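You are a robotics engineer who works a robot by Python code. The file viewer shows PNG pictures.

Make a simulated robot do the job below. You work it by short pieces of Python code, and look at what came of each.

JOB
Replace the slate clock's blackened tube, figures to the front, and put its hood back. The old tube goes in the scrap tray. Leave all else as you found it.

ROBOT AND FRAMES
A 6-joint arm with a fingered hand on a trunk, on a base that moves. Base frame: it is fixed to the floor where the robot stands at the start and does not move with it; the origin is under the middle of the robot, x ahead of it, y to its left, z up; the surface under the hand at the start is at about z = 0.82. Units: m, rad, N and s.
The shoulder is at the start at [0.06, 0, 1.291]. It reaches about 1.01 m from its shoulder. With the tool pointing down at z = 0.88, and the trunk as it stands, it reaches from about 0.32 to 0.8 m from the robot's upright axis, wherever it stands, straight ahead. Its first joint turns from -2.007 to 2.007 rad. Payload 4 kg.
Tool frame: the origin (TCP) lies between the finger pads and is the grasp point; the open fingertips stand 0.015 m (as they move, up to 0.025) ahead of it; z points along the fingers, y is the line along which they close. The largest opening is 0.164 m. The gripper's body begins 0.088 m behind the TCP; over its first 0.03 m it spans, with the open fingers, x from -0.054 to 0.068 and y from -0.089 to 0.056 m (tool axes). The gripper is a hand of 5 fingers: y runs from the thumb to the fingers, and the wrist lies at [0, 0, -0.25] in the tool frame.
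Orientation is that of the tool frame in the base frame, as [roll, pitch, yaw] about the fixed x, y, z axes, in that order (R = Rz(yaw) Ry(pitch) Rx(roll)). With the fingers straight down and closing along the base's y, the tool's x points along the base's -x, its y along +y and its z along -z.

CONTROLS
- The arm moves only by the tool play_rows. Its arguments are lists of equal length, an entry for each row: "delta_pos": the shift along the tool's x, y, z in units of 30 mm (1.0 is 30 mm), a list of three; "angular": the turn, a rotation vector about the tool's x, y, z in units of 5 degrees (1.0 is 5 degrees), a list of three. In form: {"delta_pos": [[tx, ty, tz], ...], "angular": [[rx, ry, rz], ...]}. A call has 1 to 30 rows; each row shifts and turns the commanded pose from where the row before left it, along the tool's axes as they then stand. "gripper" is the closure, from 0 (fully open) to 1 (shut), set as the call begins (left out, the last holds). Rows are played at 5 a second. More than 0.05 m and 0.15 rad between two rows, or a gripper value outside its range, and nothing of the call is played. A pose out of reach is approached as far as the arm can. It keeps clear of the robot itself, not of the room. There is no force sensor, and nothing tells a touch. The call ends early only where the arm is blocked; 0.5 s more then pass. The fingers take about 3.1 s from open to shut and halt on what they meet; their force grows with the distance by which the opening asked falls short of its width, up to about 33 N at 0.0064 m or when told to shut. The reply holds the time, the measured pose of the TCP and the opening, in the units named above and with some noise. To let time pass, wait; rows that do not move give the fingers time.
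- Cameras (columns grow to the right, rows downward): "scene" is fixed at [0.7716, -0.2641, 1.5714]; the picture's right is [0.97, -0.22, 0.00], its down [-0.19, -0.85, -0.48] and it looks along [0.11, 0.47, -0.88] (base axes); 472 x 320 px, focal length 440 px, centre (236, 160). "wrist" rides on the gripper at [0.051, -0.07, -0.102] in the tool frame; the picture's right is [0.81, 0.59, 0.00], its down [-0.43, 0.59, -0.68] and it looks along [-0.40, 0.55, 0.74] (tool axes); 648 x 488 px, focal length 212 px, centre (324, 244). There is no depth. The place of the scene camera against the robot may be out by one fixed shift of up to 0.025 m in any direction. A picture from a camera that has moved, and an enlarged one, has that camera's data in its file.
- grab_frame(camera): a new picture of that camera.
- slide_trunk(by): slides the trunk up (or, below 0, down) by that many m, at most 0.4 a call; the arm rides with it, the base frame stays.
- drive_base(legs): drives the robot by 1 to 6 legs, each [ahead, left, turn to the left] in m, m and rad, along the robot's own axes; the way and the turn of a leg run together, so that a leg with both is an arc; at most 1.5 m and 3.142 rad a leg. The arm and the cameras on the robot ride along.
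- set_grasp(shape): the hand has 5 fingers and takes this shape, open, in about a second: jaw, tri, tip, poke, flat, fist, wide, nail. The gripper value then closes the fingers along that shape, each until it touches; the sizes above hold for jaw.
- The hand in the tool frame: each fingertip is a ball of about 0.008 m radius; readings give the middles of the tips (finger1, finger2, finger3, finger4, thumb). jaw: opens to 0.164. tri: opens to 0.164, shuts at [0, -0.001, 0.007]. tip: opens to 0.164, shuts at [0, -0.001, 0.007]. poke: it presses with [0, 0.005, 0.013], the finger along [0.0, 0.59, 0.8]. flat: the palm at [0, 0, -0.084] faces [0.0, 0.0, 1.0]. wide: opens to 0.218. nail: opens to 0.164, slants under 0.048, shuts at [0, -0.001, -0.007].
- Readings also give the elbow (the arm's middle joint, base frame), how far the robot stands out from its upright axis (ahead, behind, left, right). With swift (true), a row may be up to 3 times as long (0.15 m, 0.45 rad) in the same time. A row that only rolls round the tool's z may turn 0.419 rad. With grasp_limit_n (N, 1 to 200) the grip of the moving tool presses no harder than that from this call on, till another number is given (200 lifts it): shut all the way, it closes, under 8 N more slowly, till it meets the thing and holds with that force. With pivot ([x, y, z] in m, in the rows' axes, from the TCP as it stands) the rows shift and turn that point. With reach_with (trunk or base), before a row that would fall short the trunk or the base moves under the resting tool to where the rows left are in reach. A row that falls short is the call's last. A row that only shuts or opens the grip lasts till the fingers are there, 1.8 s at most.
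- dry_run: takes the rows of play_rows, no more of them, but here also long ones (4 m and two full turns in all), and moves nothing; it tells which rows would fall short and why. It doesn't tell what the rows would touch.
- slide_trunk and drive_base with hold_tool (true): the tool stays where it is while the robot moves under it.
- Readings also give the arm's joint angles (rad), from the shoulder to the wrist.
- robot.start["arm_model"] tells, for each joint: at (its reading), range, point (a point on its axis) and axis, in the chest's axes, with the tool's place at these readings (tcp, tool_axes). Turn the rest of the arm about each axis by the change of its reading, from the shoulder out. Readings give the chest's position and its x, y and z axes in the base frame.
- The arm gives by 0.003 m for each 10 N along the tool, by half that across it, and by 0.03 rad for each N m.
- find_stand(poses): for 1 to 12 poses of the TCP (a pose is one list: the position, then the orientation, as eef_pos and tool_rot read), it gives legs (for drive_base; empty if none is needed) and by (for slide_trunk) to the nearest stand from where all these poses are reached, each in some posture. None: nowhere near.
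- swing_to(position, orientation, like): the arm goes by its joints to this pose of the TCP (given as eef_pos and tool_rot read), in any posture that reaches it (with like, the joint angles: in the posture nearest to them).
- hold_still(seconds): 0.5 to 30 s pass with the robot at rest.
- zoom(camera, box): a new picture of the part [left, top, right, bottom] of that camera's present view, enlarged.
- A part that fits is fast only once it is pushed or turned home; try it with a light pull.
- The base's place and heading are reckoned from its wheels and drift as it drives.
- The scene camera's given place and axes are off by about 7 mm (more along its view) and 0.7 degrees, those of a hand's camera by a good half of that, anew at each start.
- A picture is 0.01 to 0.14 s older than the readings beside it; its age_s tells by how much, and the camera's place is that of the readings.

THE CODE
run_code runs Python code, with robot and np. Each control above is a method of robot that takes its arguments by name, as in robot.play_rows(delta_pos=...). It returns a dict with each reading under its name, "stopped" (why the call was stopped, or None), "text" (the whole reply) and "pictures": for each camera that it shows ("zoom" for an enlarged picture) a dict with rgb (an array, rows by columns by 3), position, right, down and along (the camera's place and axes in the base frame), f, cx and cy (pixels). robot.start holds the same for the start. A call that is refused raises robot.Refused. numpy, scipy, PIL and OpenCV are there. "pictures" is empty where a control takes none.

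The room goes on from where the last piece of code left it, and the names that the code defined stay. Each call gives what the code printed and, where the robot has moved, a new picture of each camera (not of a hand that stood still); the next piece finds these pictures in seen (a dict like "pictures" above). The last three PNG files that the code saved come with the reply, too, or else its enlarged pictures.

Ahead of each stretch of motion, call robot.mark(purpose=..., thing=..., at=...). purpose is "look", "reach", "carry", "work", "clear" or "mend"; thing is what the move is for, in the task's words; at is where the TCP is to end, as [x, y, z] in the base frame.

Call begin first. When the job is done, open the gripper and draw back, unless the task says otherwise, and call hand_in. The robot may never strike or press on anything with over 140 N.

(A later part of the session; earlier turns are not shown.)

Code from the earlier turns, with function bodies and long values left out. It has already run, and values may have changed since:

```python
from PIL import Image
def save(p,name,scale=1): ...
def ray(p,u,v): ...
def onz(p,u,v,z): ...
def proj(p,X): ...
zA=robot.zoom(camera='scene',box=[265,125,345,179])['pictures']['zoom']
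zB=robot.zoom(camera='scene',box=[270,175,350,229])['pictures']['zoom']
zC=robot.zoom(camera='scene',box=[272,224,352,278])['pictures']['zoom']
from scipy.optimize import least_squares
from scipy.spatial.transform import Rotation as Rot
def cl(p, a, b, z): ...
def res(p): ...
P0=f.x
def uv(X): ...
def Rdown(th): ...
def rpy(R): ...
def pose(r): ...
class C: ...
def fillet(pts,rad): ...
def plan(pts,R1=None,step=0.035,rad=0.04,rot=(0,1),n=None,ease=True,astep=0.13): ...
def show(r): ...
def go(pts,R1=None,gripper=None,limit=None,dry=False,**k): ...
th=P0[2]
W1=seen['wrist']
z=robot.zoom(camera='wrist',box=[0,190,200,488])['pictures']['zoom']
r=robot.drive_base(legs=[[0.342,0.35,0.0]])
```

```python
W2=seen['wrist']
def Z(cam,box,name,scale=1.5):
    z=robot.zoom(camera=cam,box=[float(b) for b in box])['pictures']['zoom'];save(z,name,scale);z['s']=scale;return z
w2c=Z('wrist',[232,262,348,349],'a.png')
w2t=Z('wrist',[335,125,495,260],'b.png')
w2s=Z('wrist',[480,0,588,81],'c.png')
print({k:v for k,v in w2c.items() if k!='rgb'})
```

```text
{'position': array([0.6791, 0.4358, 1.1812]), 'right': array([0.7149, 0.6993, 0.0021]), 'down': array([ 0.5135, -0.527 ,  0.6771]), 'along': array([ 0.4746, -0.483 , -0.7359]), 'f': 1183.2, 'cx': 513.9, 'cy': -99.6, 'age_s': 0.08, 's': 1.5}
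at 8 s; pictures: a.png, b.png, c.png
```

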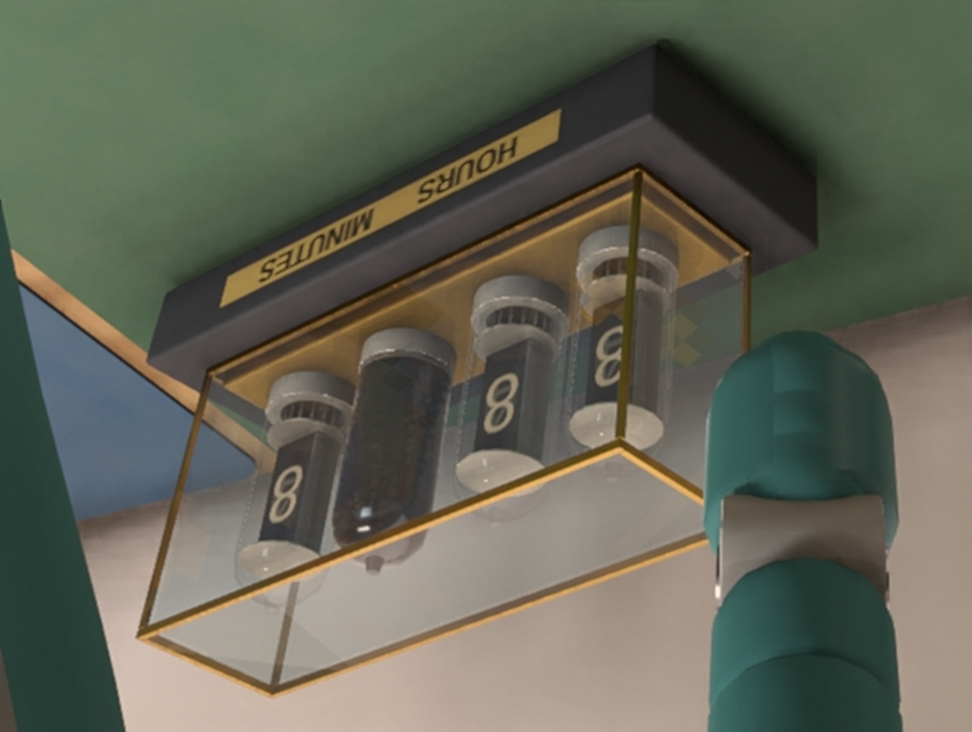

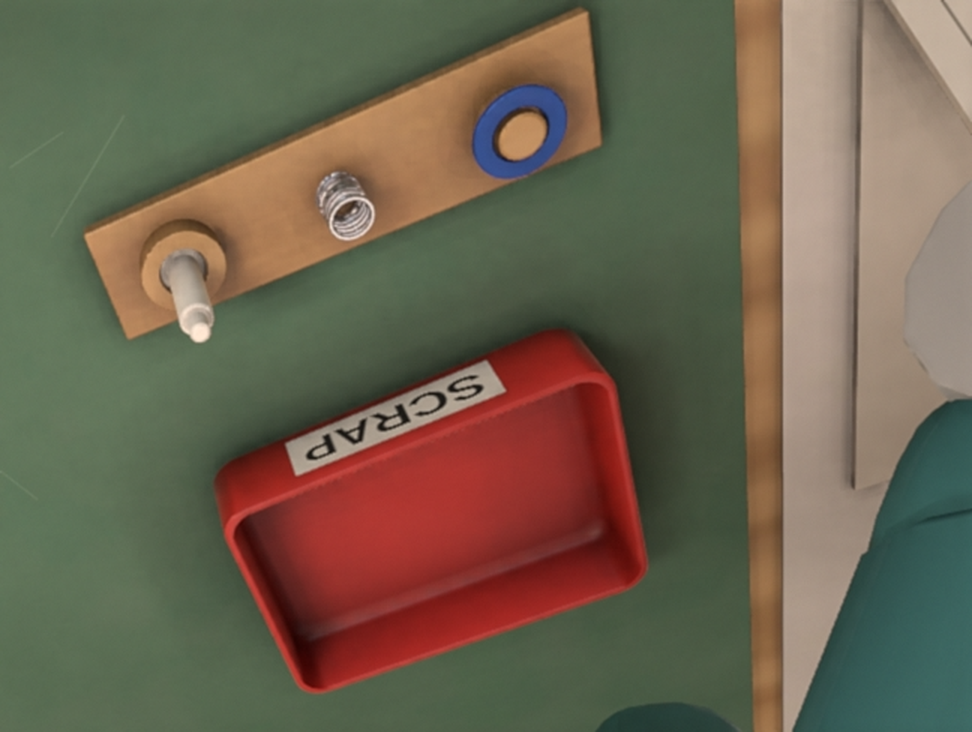

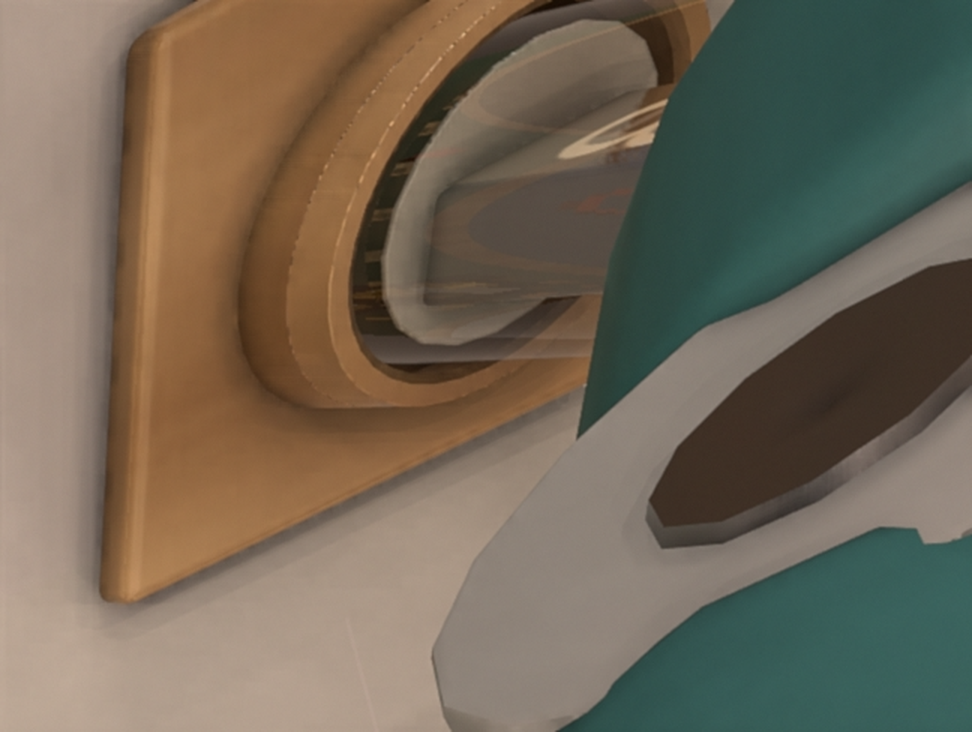

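```python
def projs(c,X): return proj(c,X)*c['s']
for z in (zA,zB,zC): z['s']=2
def moved(c,dx,w):
    R=Rot.from_rotvec(w).as_matrix();d=dict(c);d['position']=np.array(c['position'])+dx
    for k in('right','down','along'): d[k]=R@np.array(c[k])
    return d
def pts(p):
    cx,cy,th,w,l,z0,z1,bw0,bw1,bl,zb,zt,bt=p[:13]
    D={}
    for fa,a,ba in(('F',-w/2,-bw0),('B',w/2,bw1)):
        for sb,b,bb in(('L',l/2,bl/2),('R',-l/2,-bl/2)):
            D['ht'+fa+sb]=cl(p,a,b,z1);D['hb'+fa+sb]=cl(p,a,b,z0);D['bt'+fa+sb]=cl(p,ba,bb,z0);D['bb'+fa+sb]=cl(p,ba,bb,zb)
    D['tip']=cl(p,0,bt,zt)
    return D
obsS=[(zA,(256,89),'htFL'),(zA,(649,70),'htBL'),(zC,(356,258),'htFR'),(zC,(810,231),'htBR'),(zC,(265,459),'hbFR'),(zC,(665,434),'hbBR'),(zA,(191,405),'hbFL'),(zC,(178,579),'btFR'),(zC,(782,543),'btBR'),(zA,(88,323),'btFL'),(zA,(617,295),'btBL'),(zC,(153,633),'bbFR'),(zC,(744,598),'bbBR'),(zB,(505,322),'tip')]
obsW=[(w2c,q,n) for q,n in [((620,441),'htFL'),((136,636),'htFR'),((272,697),'htBR'),((639,165),'hbFL'),((208,371),'hbFR'),((750,252),'hbBL'),((652,115),'btFL'),((660,40),'bbFL'),((818,246),'btBL'),((817,179),'bbBL'),((146,361),'btFR'),((165,293),'bbFR'),((373,571),'tip')]]
def res2(p):
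    D=pts(p);r=[]
    for c,q,n in obsS: r+=list((projs(moved(c,p[13:16],p[16:19]),D[n])-q)/3)
    for c,q,n in obsW: r+=list((projs(c,D[n])-q)/1.5)
    return np.r_[r,p[13:16]/0.015,p[16:19]/0.01,(p[10]-0.822)/0.005]
f=least_squares(res2,np.r_[P0,0.932,-0.026,np.zeros(6)]);P1=f.x;print(P1.round(4),np.abs(f.fun).max())
go([[0.90,0.10,1.07],[0.945,0.01,1.01]],Rdown(P1[2]),dry=True,step=0.045,rad=0.1)
```

```text
[ 9.662e-01 -7.000e-04 -1.589e-01  5.620e-02  1.939e-01  8.497e-01
  9.423e-01  4.230e-02  4.190e-02  2.262e-01  8.207e-01  9.314e-01
 -2.570e-02  1.060e-02  3.100e-03 -8.200e-03 -8.000e-03 -4.400e-03
  2.200e-03] 3.068132347893576
12 every row is in reach
fingertips at the last pose, as now bent (base frame): [[0.925, 0.126, 1.021], [1.024, 0.05, 1.003], [1.007, -0.055, 1.003], [0.889, -0.097, 1.021], [0.855, 0.023, 1.003]]
at 8 s; pictures: scene, wrist
```

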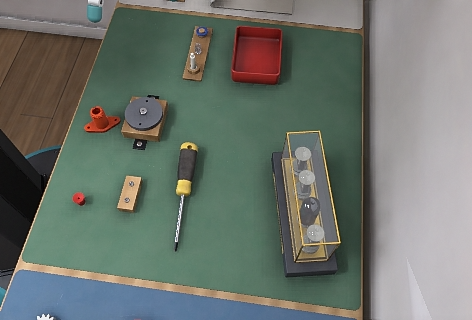

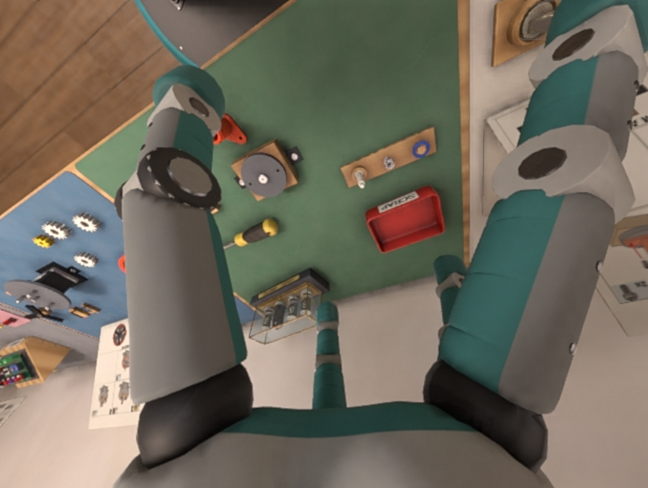

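```python
robot.mark(purpose='reach',thing='hood of the slate clock',at=[0.966,0.0,0.995])
r=go([[0.95,0.03,1.05],[0.966,0.0,0.995]],Rdown(P1[2]),gripper=0.36,step=0.045,rad=0.12)
```

```text
t 11.6 stopped None pos [ 0.9654 -0.0021  0.9965] cmd [0.966 0.    0.995] rot err [-0.0032 -0.0011  0.0021] gap 0.1056
 tips [[0.1118, -0.0361, -0.0099], [0.0356, 0.0482, 0.0066], [-0.0365, 0.048, 0.007], [-0.1124, -0.0361, -0.01], [0.0002, -0.0611, 0.0069]] q [0.562, 0.963, 0.0, 1.255, 0.0, 0.918, -0.412] base [0.3447, 0.3532, -0.007] chest [0.3497, 0.3538, 1.2904]
at 12 s; pictures: scene, wrist
```

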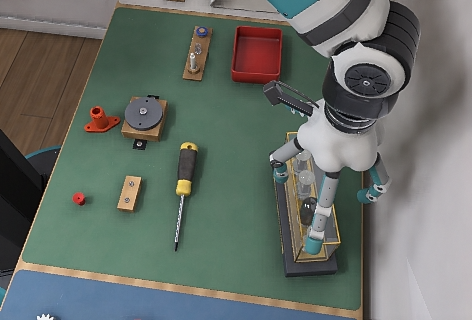

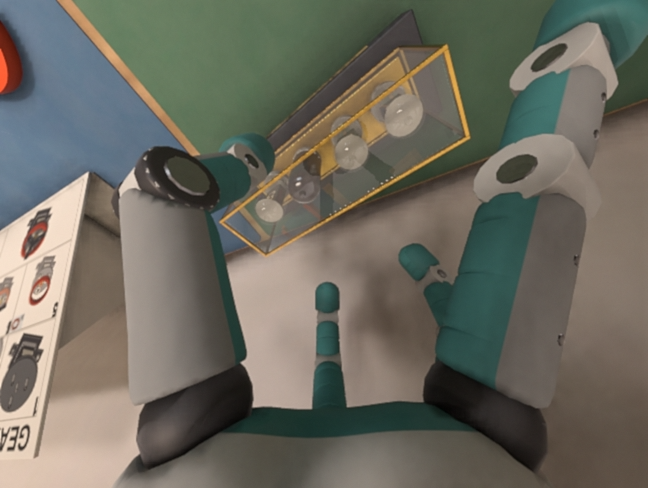

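```python
W3=seen['wrist'];r3=C.last
w3a=Z('wrist',[340,0,500,160],'a.png',2)
w3b=Z('wrist',[205,135,365,265],'b.png',2)
s3=Z('scene',[255,130,405,280],'c.png',2)
```

```text
at 12 s; pictures: a.png, b.png, c.png
```

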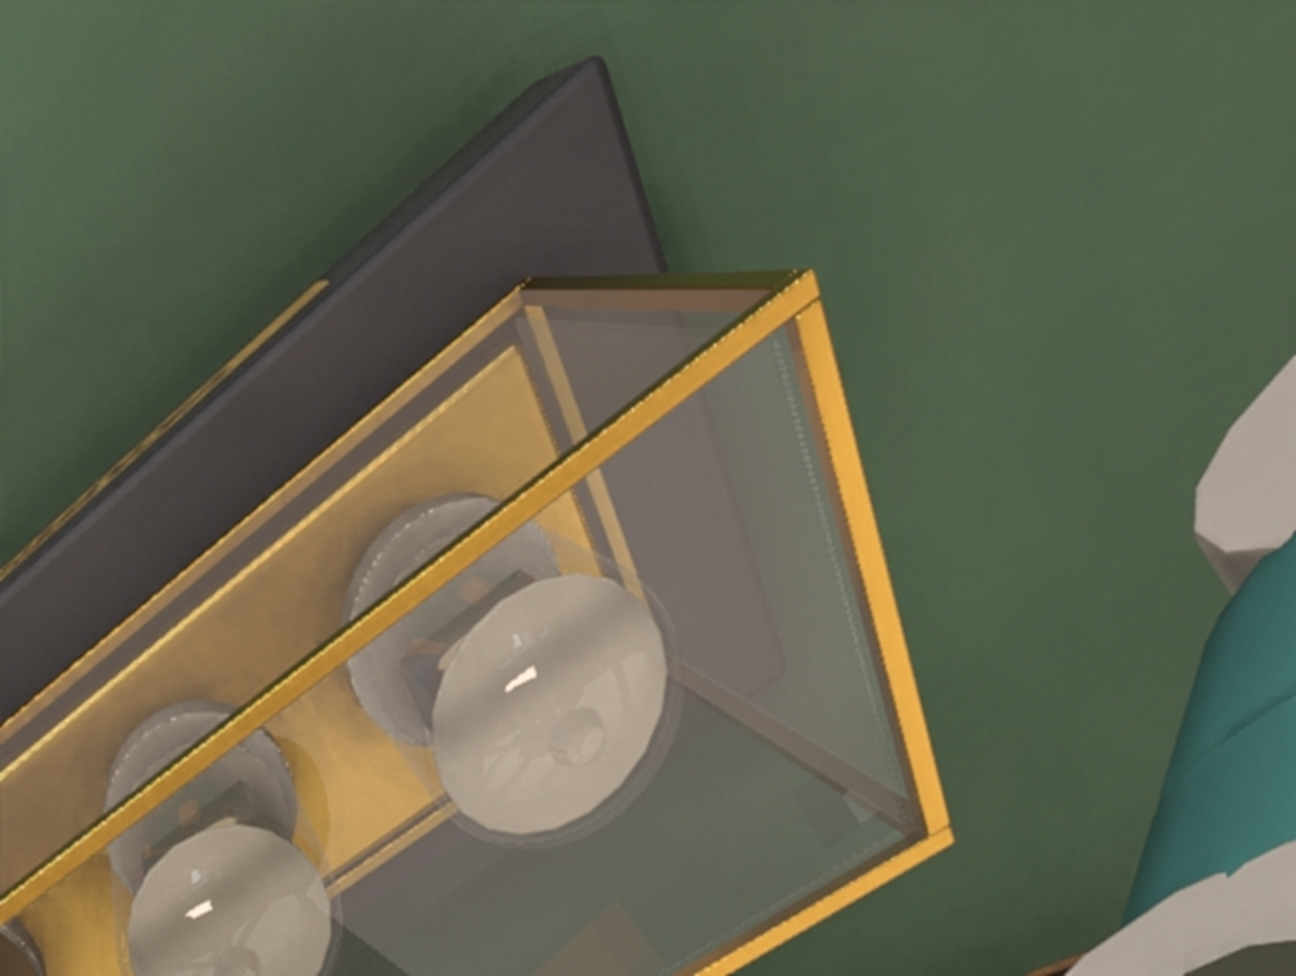

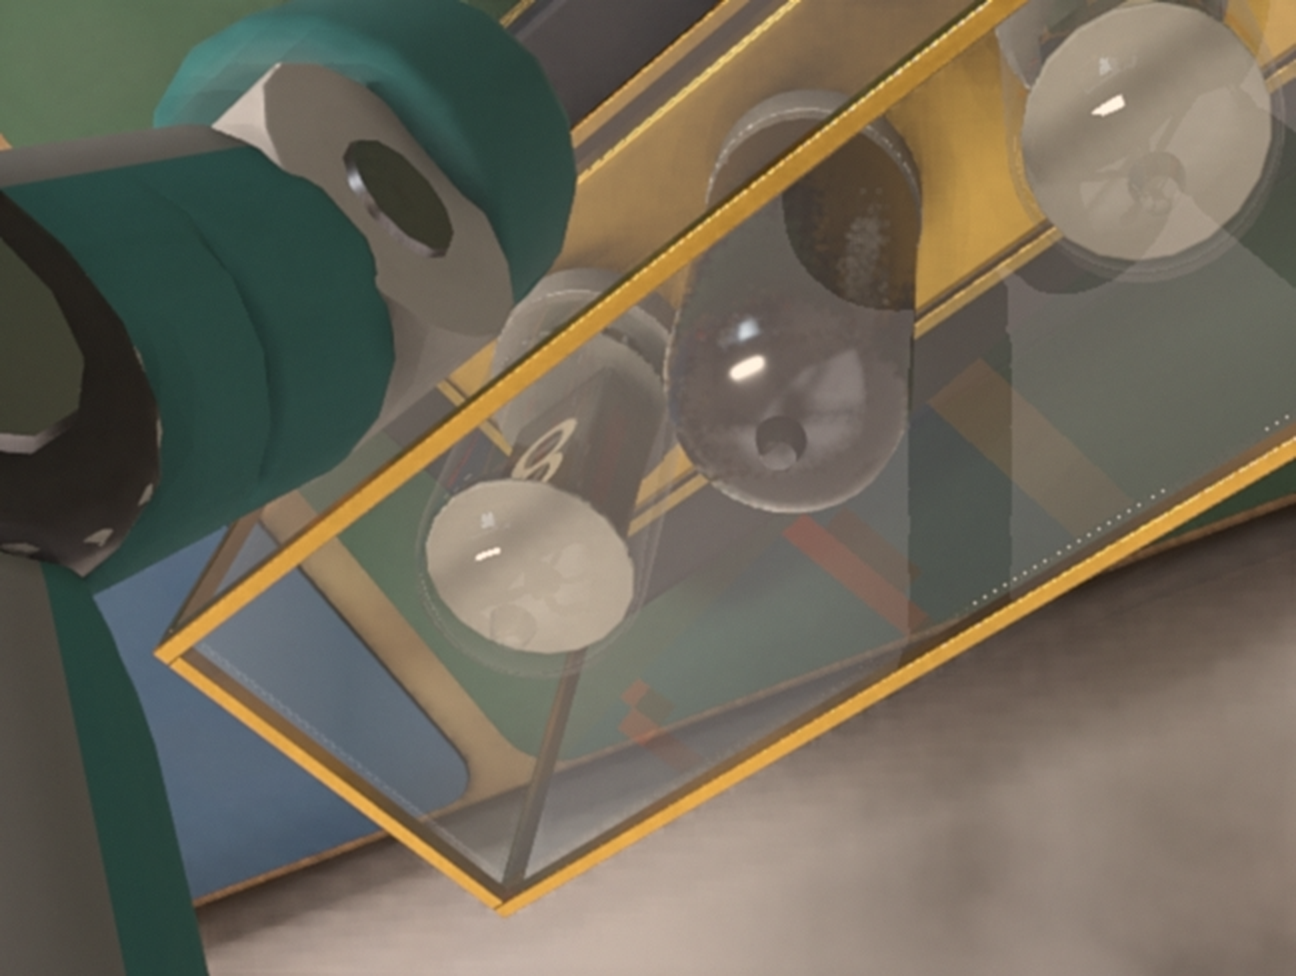

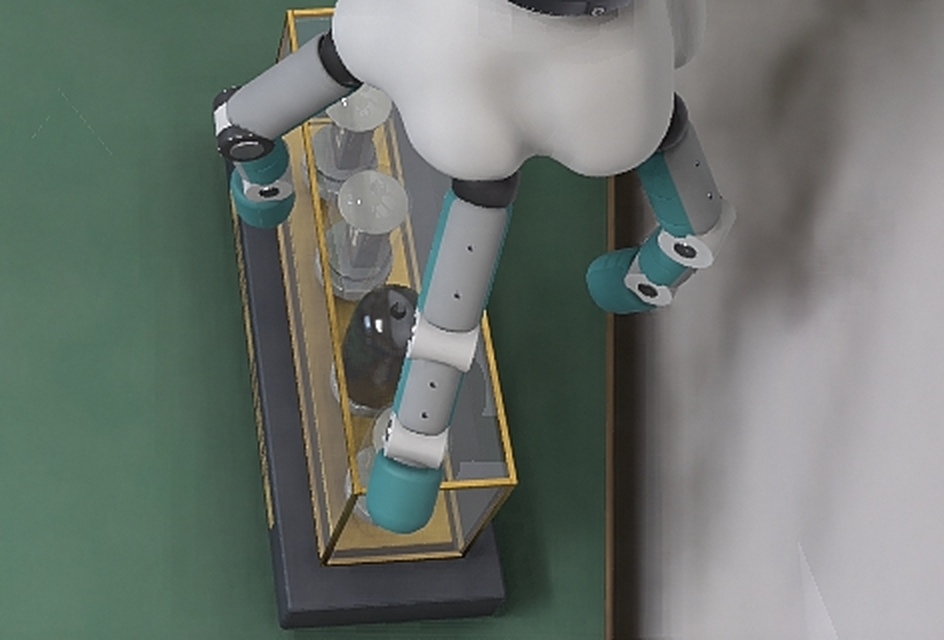

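```python
from PIL import ImageDraw
def Rtool(c):  # tool rotation from the camera's axes
    M=np.c_[c['right'],c['down'],c['along']]; return M@MC.T
p3,R3=pose(r3); MC=R3.T@np.c_[W3['right'],W3['down'],W3['along']]; TC=R3.T@(W3['position']-p3)
print(MC.round(4),TC.round(4))
def wfix(c,e):
    R=Rtool(c); return moved(c,R@e[:3],R@e[3:6])
obsW+=[(w3a,q,n) for q,n in [((815,268),'htFL'),((954,841),'htBL'),((525,279),'hbFL'),((602,53),'btFL'),((788,670),'btBL'),((535,82),'bbFL')]]
obsW+=[(w3b,q,n) for q,n in [((154,653),'htFR'),((506,918),'htBR'),((777,455),'tip')]]
def res3(p):
    D=pts(p);r=[]
    for c,q,n in obsS: r+=list((projs(moved(c,p[13:16],p[16:19]),D[n])-q)/3)
    for c,q,n in obsW: r+=list((projs(wfix(c,p[19:25]),D[n])-q)/3)
    return np.r_[r,p[13:16]/0.015,p[16:19]/0.01,(p[10]-0.822)/0.005,p[19:22]/0.003,p[22:25]/0.005]
f=least_squares(res3,np.r_[P1,np.zeros(6)]);P2=f.x;print(P2.round(4),np.abs(f.fun).max())
w3f=Z('wrist',[300,225,460,345],'a.png',2)
im=Image.open('a.png');d=ImageDraw.Draw(im)
for t in r3['fingertips']:
    X=p3+R3@np.array(t)
    for c,col in((w3f,'red'),(wfix(w3f,P2[19:25]),'yellow')):
        q=projs(c,X);rr=0.008*c['f']*2/((X-c['position'])@c['along']);d.ellipse([q[0]-rr,q[1]-rr,q[0]+rr,q[1]+rr],outline=col)
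im.save('a.png')
im=Image.open('c.png');d=ImageDraw.Draw(im)
for t in r3['fingertips']:
    X=p3+R3@np.array(t);c=moved(s3,P2[13:16],P2[16:19])
    q=projs(c,X);rr=0.008*c['f']*2/((X-c['position'])@c['along']);d.ellipse([q[0]-rr,q[1]-rr,q[0]+rr,q[1]+rr],outline='yellow')
im.save('c.png')
```

```text
[[ 8.068e-01 -4.347e-01 -3.999e-01]
 [ 5.908e-01  5.936e-01  5.466e-01]
 [-4.000e-04 -6.773e-01  7.358e-01]] [ 0.0499 -0.0687 -0.1015]
[ 9.612e-01  3.100e-03 -1.585e-01  5.570e-02  1.928e-01  8.549e-01
  9.469e-01  4.180e-02  4.150e-02  2.238e-01  8.258e-01  9.354e-01
 -2.540e-02  7.300e-03  8.100e-03 -9.300e-03 -6.600e-03 -4.400e-03
  2.800e-03 -3.000e-04 -2.000e-04  1.000e-03 -1.600e-03 -2.900e-03
  2.800e-03] 1.7438527501116141
at 12 s; pictures: a.png, c.png
```

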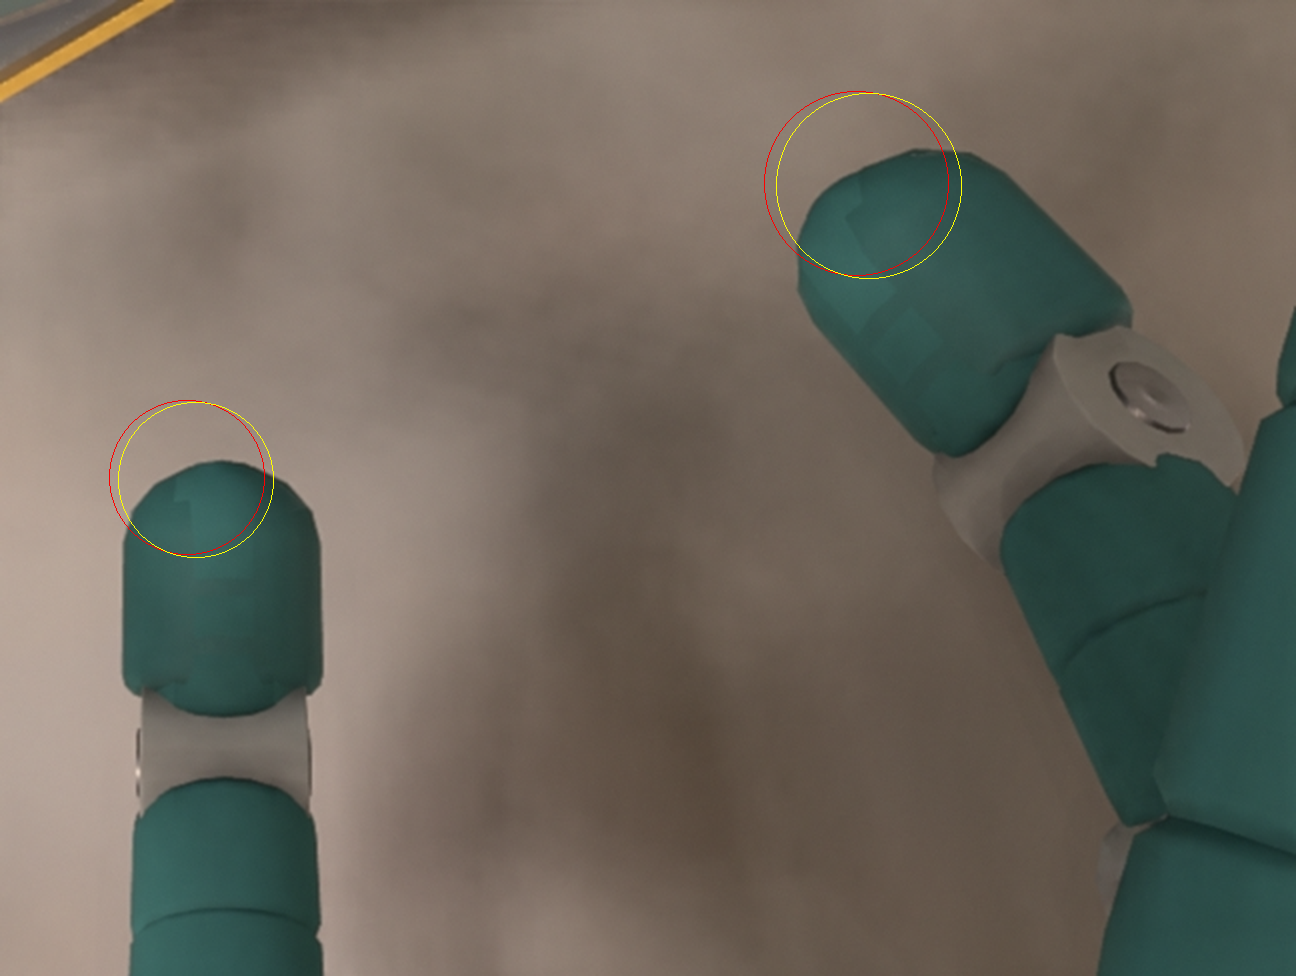

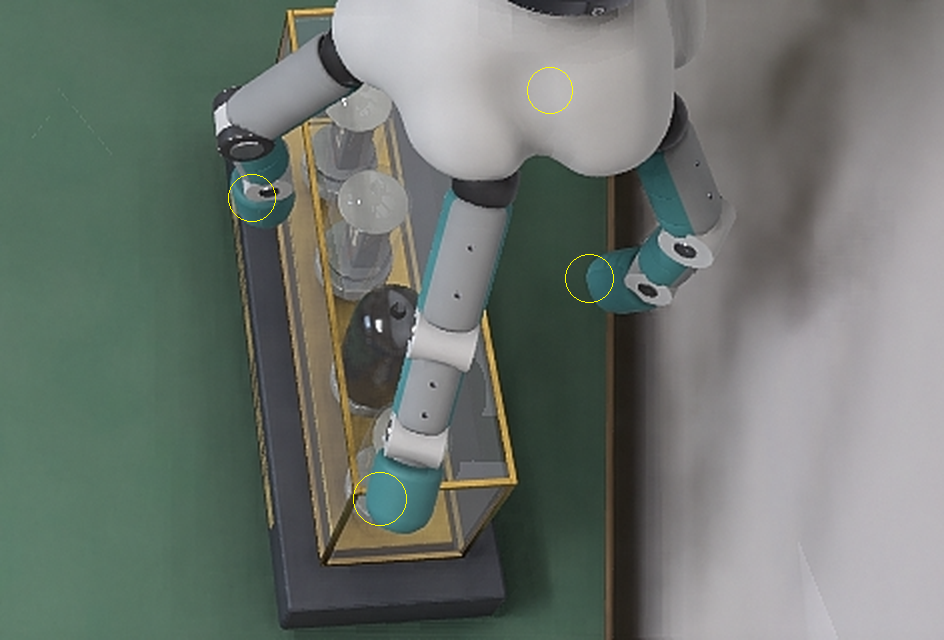

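```python
def tipvis(r,i,e):
    p,R=pose(r);t=np.array(r['fingertips'][i]);rad=np.r_[t[:2]/np.hypot(*t[:2]),0]
    return p+R@(t+rad*e[0]+np.array([0,0,e[1]]))
def res4(p):
    r=list(res3(p)); r[-6:-3]=p[19:22]/0.004
    cs=moved(s3,p[13:16],p[16:19]);cw=wfix(w3f,p[19:25])
    for i,q in((4,(263,197)),(2,(614,281))): r+=list((projs(cs,tipvis(r3,i,p[25:27]))-q)/3)
    r+=list((projs(cs,tipvis(r3,3,p[25:27]))-(400,500))/5)
    r+=list((projs(cw,tipvis(r3,2,p[25:27]))-(222,560))/np.array([3,8]))
    r+=list((projs(cw,tipvis(r3,1,p[25:27]))-(907,258))/10)
    return np.r_[r,p[25:27]/0.004]
f=least_squares(res4,np.r_[P2,0,0]);P3=f.x;np.set_printoptions(suppress=True,linewidth=160);print(P3.round(4));print(f.fun.round(1))
print(np.sqrt(np.diag(np.linalg.inv(f.jac.T@f.jac))).round(4))
```

```text
[ 0.9558  0.005  -0.1587  0.0557  0.1928  0.8533  0.9453  0.0418  0.0415  0.2238  0.8241  0.9338 -0.0254  0.0022  0.0102 -0.0106 -0.0069 -0.0038  0.0027
  0.0007 -0.006   0.0026 -0.0018 -0.0026  0.0029  0.0019 -0.002 ]
[-0.8  0.1 -0.3 -0.3  0.3 -0.4 -0.7 -0.5  0.   0.9  0.2  1.  -0.1 -0.2 -0.1  0.5  0.2 -0.1  1.  -0.1  0.2  0.   0.8 -0.2 -1.5 -0.7  0.5  0.4  0.7  1.8 -0.3
  0.9  0.3  0.5  0.6 -1.5 -0.8 -0.9  1.2 -1.5 -0.2  0.7 -1.3  0.3  0.3  1.5 -0.  -1.2 -0.9  1.4 -0.1 -0.5  0.1  0.1 -1.1  0.6 -0.4  0.3  0.6 -1.2 -0.5 -0.3
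  0.1  1.2  1.1 -0.9  0.5 -0.1  0.3 -0.5  0.5  0.2  0.1  0.7 -0.7 -0.7 -0.4  0.3  0.4  0.2 -1.5  0.7 -0.4 -0.5  0.6  0.5 -0.4  0.4 -0.8 -0.1  0.7 -0.6 -1.3
  0.7  0.5  0.5 -0.5]
[0.0006 0.0005 0.002  0.0003 0.0007 0.0025 0.0025 0.0003 0.0003 0.0007 0.0025 0.0025 0.0003 0.0019 0.0022 0.0031 0.0027 0.0028 0.0024 0.0005 0.0006 0.0025
 0.0021 0.0016 0.0009 0.0006 0.0025]
at 12 s; pictures: none, as the robot has not moved
```

```python
E=P3[19:25]
def toolray(c,u,v):
    c2=wfix(c,E);o,d=ray(c2,u,v);R=Rtool(c);p=np.array(c['position'])-R@TC
    return R.T@(o-p),R.T@d
az=np.radians(-18);n=np.array([np.sin(az),-np.cos(az),0]);er=np.array([np.cos(az),np.sin(az),0])
for q in [(514,168),(549,56)]:
    o,d=toolray(W3,*q);X=o+d*(0.010-o@n)/(d@n);print('finger1 joint r,z',X@er,X[2])
az=np.radians(54);n=np.array([-np.sin(az),np.cos(az),0]);er=np.array([np.cos(az),np.sin(az),0])
o,d=toolray(w3f,1150/2,397/2);X=o+d*(-0.010-o@n)/(d@n);print('finger2 DIP r,z',X@er,X[2])
az=np.radians(-90);n=np.array([1,0,0.]);er=np.array([0,-1.,0])
for q in [(188,173),(254,161)]:
    o,d=toolray(W3,*q);X=o+d*(0.010-o@n)/(d@n);print('thumb joint r,z',X@er,X[2])
```

```text
finger1 joint r,z 0.07977985564332783 -0.05312602578512589
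finger1 joint r,z 0.1019278642078348 -0.029776675011322473
finger2 DIP r,z 0.06875568972420791 -0.01610570931973808
thumb joint r,z 0.07639130517347506 -0.04849719812995182
thumb joint r,z 0.0650169835252678 -0.017562108847068936
at 12 s; pictures: none, as the robot has not moved
```

```python
g=robot.grab_frame(camera='wrist');print([k for k in g if k!='pictures'], g['text'])
def sync():
    p,R=pose(C.last);C.p,C.R=p,R
sync()
TH=P3[2];RH=Rdown(TH)
HG=cl(P3,0.0038,0,0.938)
robot.mark(purpose='reach',thing='hood of the slate clock',at=HG.tolist())
r=go([HG+[0,0,0.025],HG],RH,step=0.02,rad=0.02,rot=(0,0.6))
```

```text
['stopped', 'text', 'taken'] taken
t 12.8 stopped None pos [0.9587 0.0055 0.9368] cmd [0.9595 0.0044 0.938 ] rot err [ 0.0068 -0.0017 -0.0001] gap 0.1056
 tips [[0.1118, -0.0361, -0.0099], [0.0356, 0.0482, 0.0066], [-0.0365, 0.048, 0.007], [-0.1124, -0.0361, -0.01], [0.0002, -0.0611, 0.0069]] q [0.559, 1.054, 0.0, 1.257, 0.012, 0.833, -0.415] base [0.3447, 0.3532, -0.007] chest [0.3499, 0.3536, 1.2904]
at 13 s; pictures: scene, wrist
```

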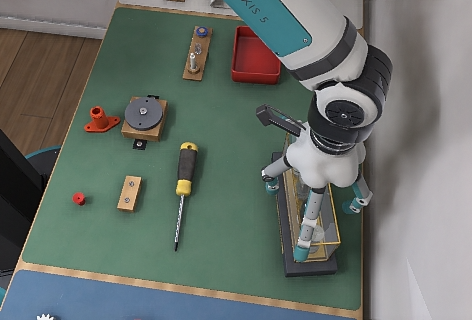

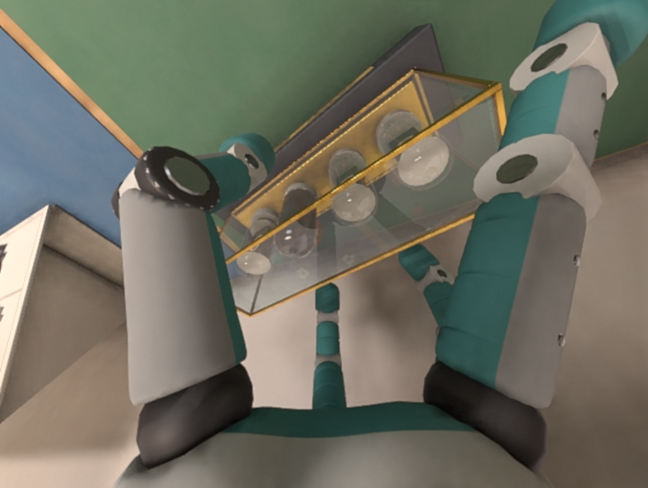

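```python
W4=seen['wrist'];r4=C.last
def overlay(z,name,P,D=None,col='red'):
    im=Image.open(name);d=ImageDraw.Draw(im);D=D or pts(P)
    for n,X in D.items():
        q=projs(wfix(z,E),X);d.line([q[0]-7,q[1],q[0]+7,q[1]],fill=col);d.line([q[0],q[1]-7,q[0],q[1]+7],fill=col)
    im.save(name)
w4a=Z('wrist',[360,10,540,170],'a.png',2);overlay(w4a,'a.png',P3)
w4b=Z('wrist',[215,165,425,325],'b.png',2);overlay(w4b,'b.png',P3)
s4=Z('scene',[255,160,375,280],'c.png',2)
```

```text
at 13 s; pictures: a.png, b.png, c.png
```

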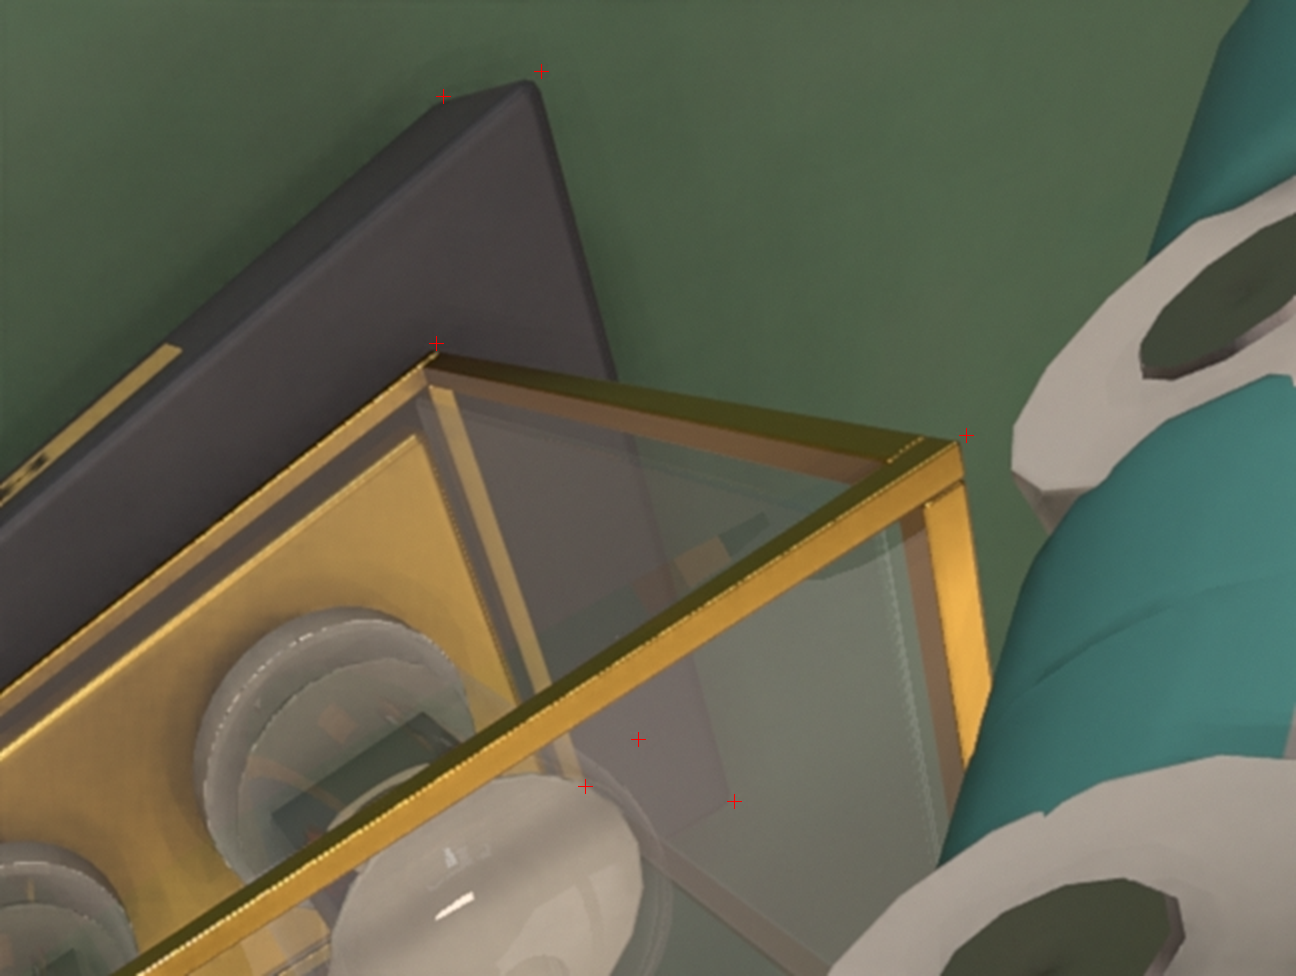

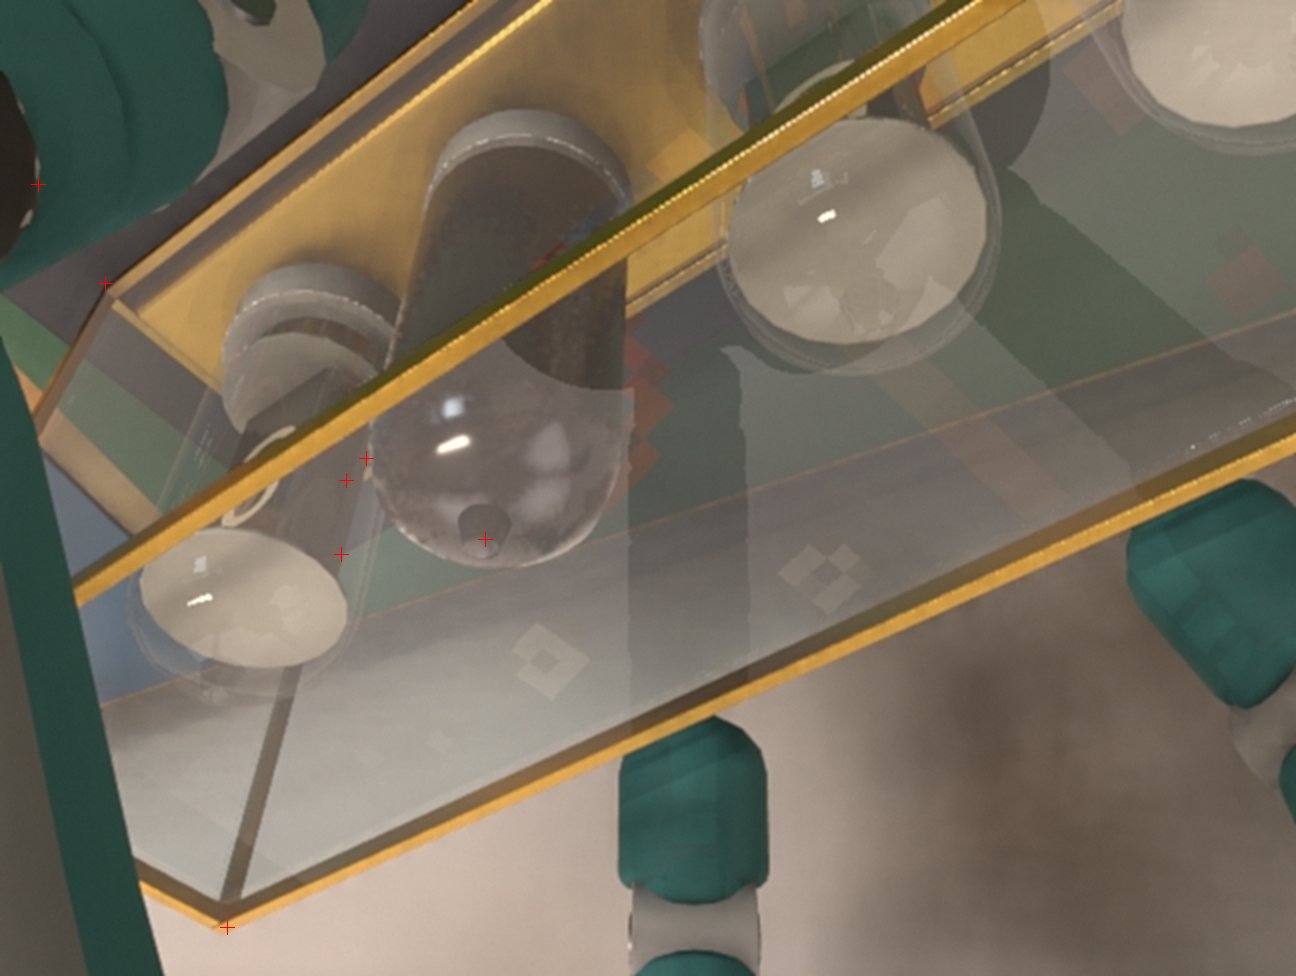

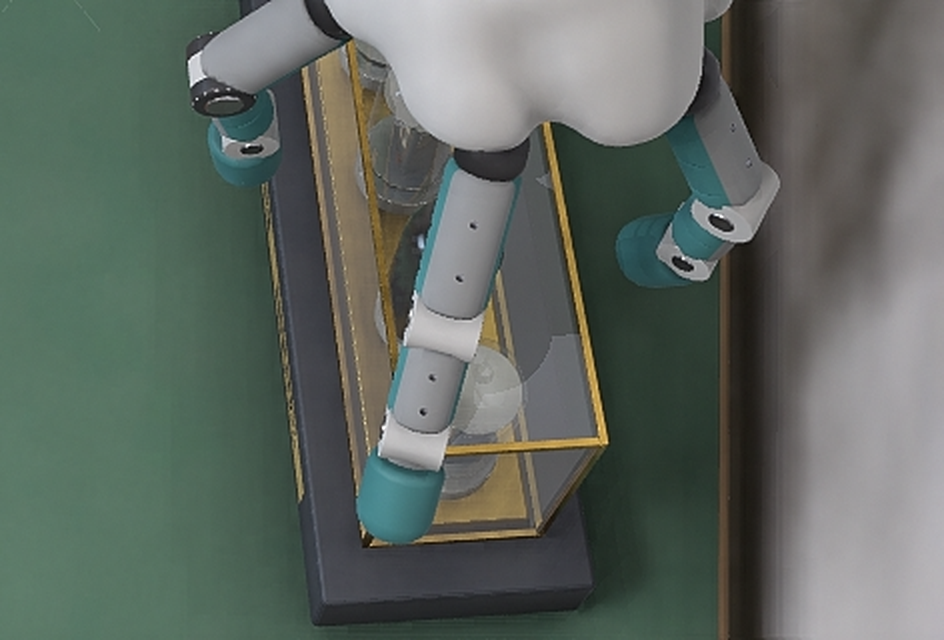

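```python
def grip(g,limit=None,n=1):
    kw={} if limit is None else {'grasp_limit_n':limit}
    r=robot.play_rows(delta_pos=[[0,0,0]]*n,angular=[[0,0,0]]*n,gripper=g,**kw);show(r);return r
r5=grip(1.0,14)
W5=seen['wrist']
w5a=Z('wrist',[360,10,540,170],'a.png',2);overlay(w5a,'a.png',P3)
w5b=Z('wrist',[215,165,425,325],'b.png',2);overlay(w5b,'b.png',P3)
```

```text
t 15.3 stopped None pos [0.9582 0.0054 0.9367] cmd [0.9595 0.0044 0.938 ] rot err [ 0.0052  0.0008 -0.0001] gap 0.0566
 tips [[0.104, -0.0345, -0.0033], [0.0214, 0.0298, 0.0063], [-0.0207, 0.0304, 0.0056], [-0.1062, -0.0347, -0.0045], [0.0, -0.0353, 0.0058]] q [0.559, 1.054, 0.0, 1.258, 0.007, 0.831, -0.41] base [0.3447, 0.3532, -0.007] chest [0.3498, 0.3538, 1.2904]
at 15 s; pictures: scene, wrist, a.png, b.png
```

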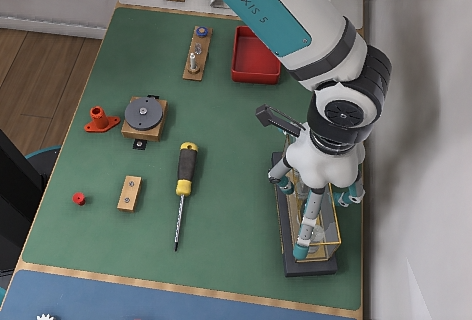

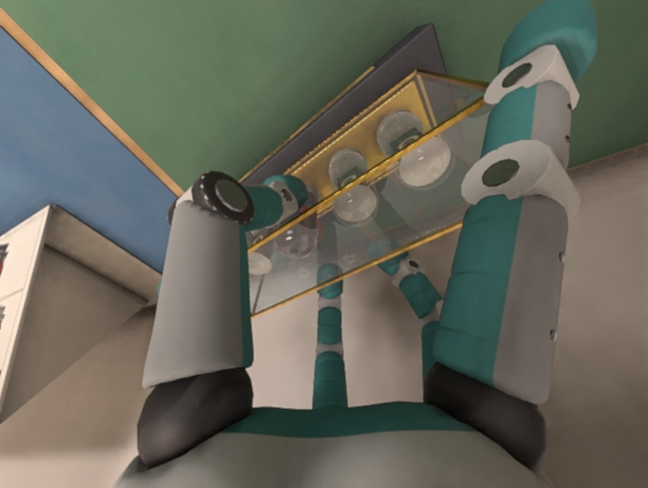

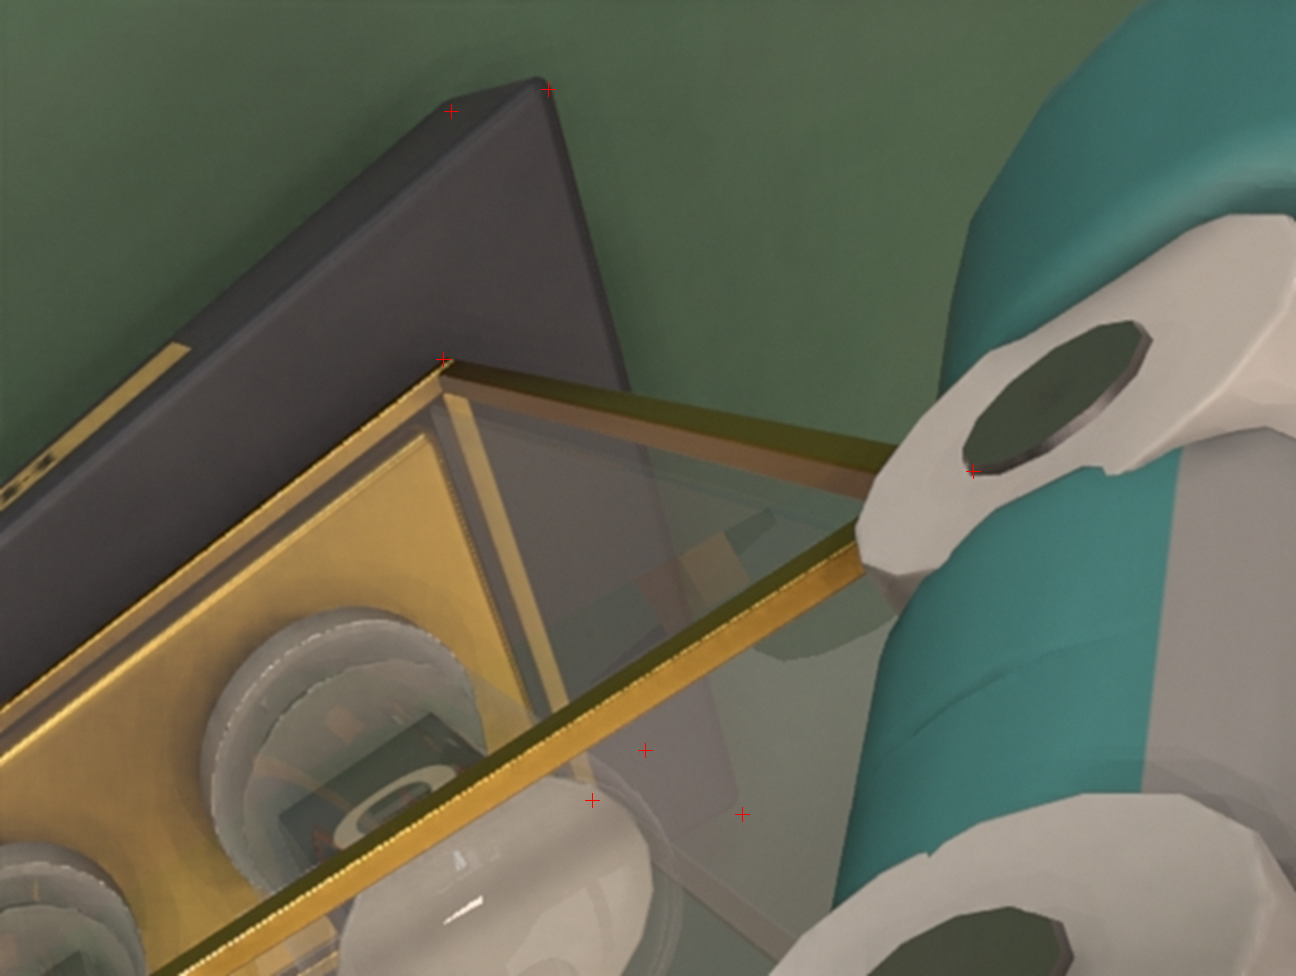

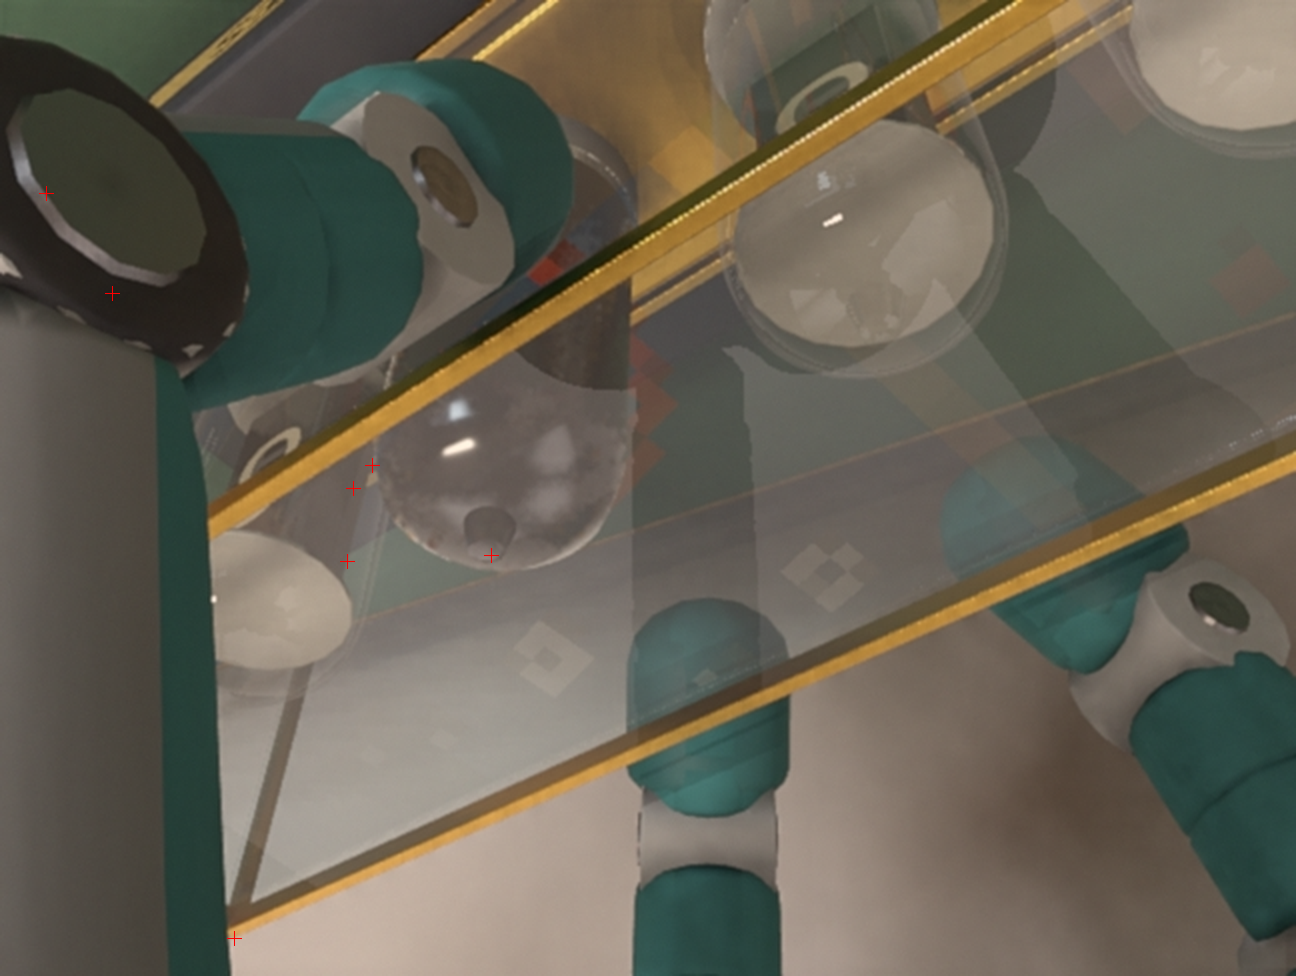

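```python
HG=C.p.copy();HGm=pose(r5)
HP=cl(P3,0.0038-0.125,0,HG[2]-0.0292)
robot.mark(purpose='carry',thing='hood of the slate clock',at=HP.tolist())
r=go([HG+[0,0,0.09]],step=0.016)
W6=seen['wrist'];r6=r
w6a=Z('wrist',[300,10,540,250],'a.png',1.5)
s6=Z('scene',[255,110,385,285],'c.png',2)
```

```text
t 17.4 stopped None pos [0.9597 0.0059 1.0272] cmd [0.9595 0.0044 1.028 ] rot err [ 0.0073  0.0015 -0.0001] gap 0.0557
 tips [[0.1004, -0.032, -0.0003], [0.0188, 0.0293, 0.0057], [-0.0187, 0.03, 0.0057], [-0.1003, -0.0328, -0.0005], [0.0, -0.0359, 0.007]] q [0.559, 0.895, 0.0, 1.297, 0.007, 0.953, -0.41] base [0.3447, 0.3532, -0.007] chest [0.3498, 0.3537, 1.2904]
at 17 s; pictures: scene, wrist, a.png, c.png
```

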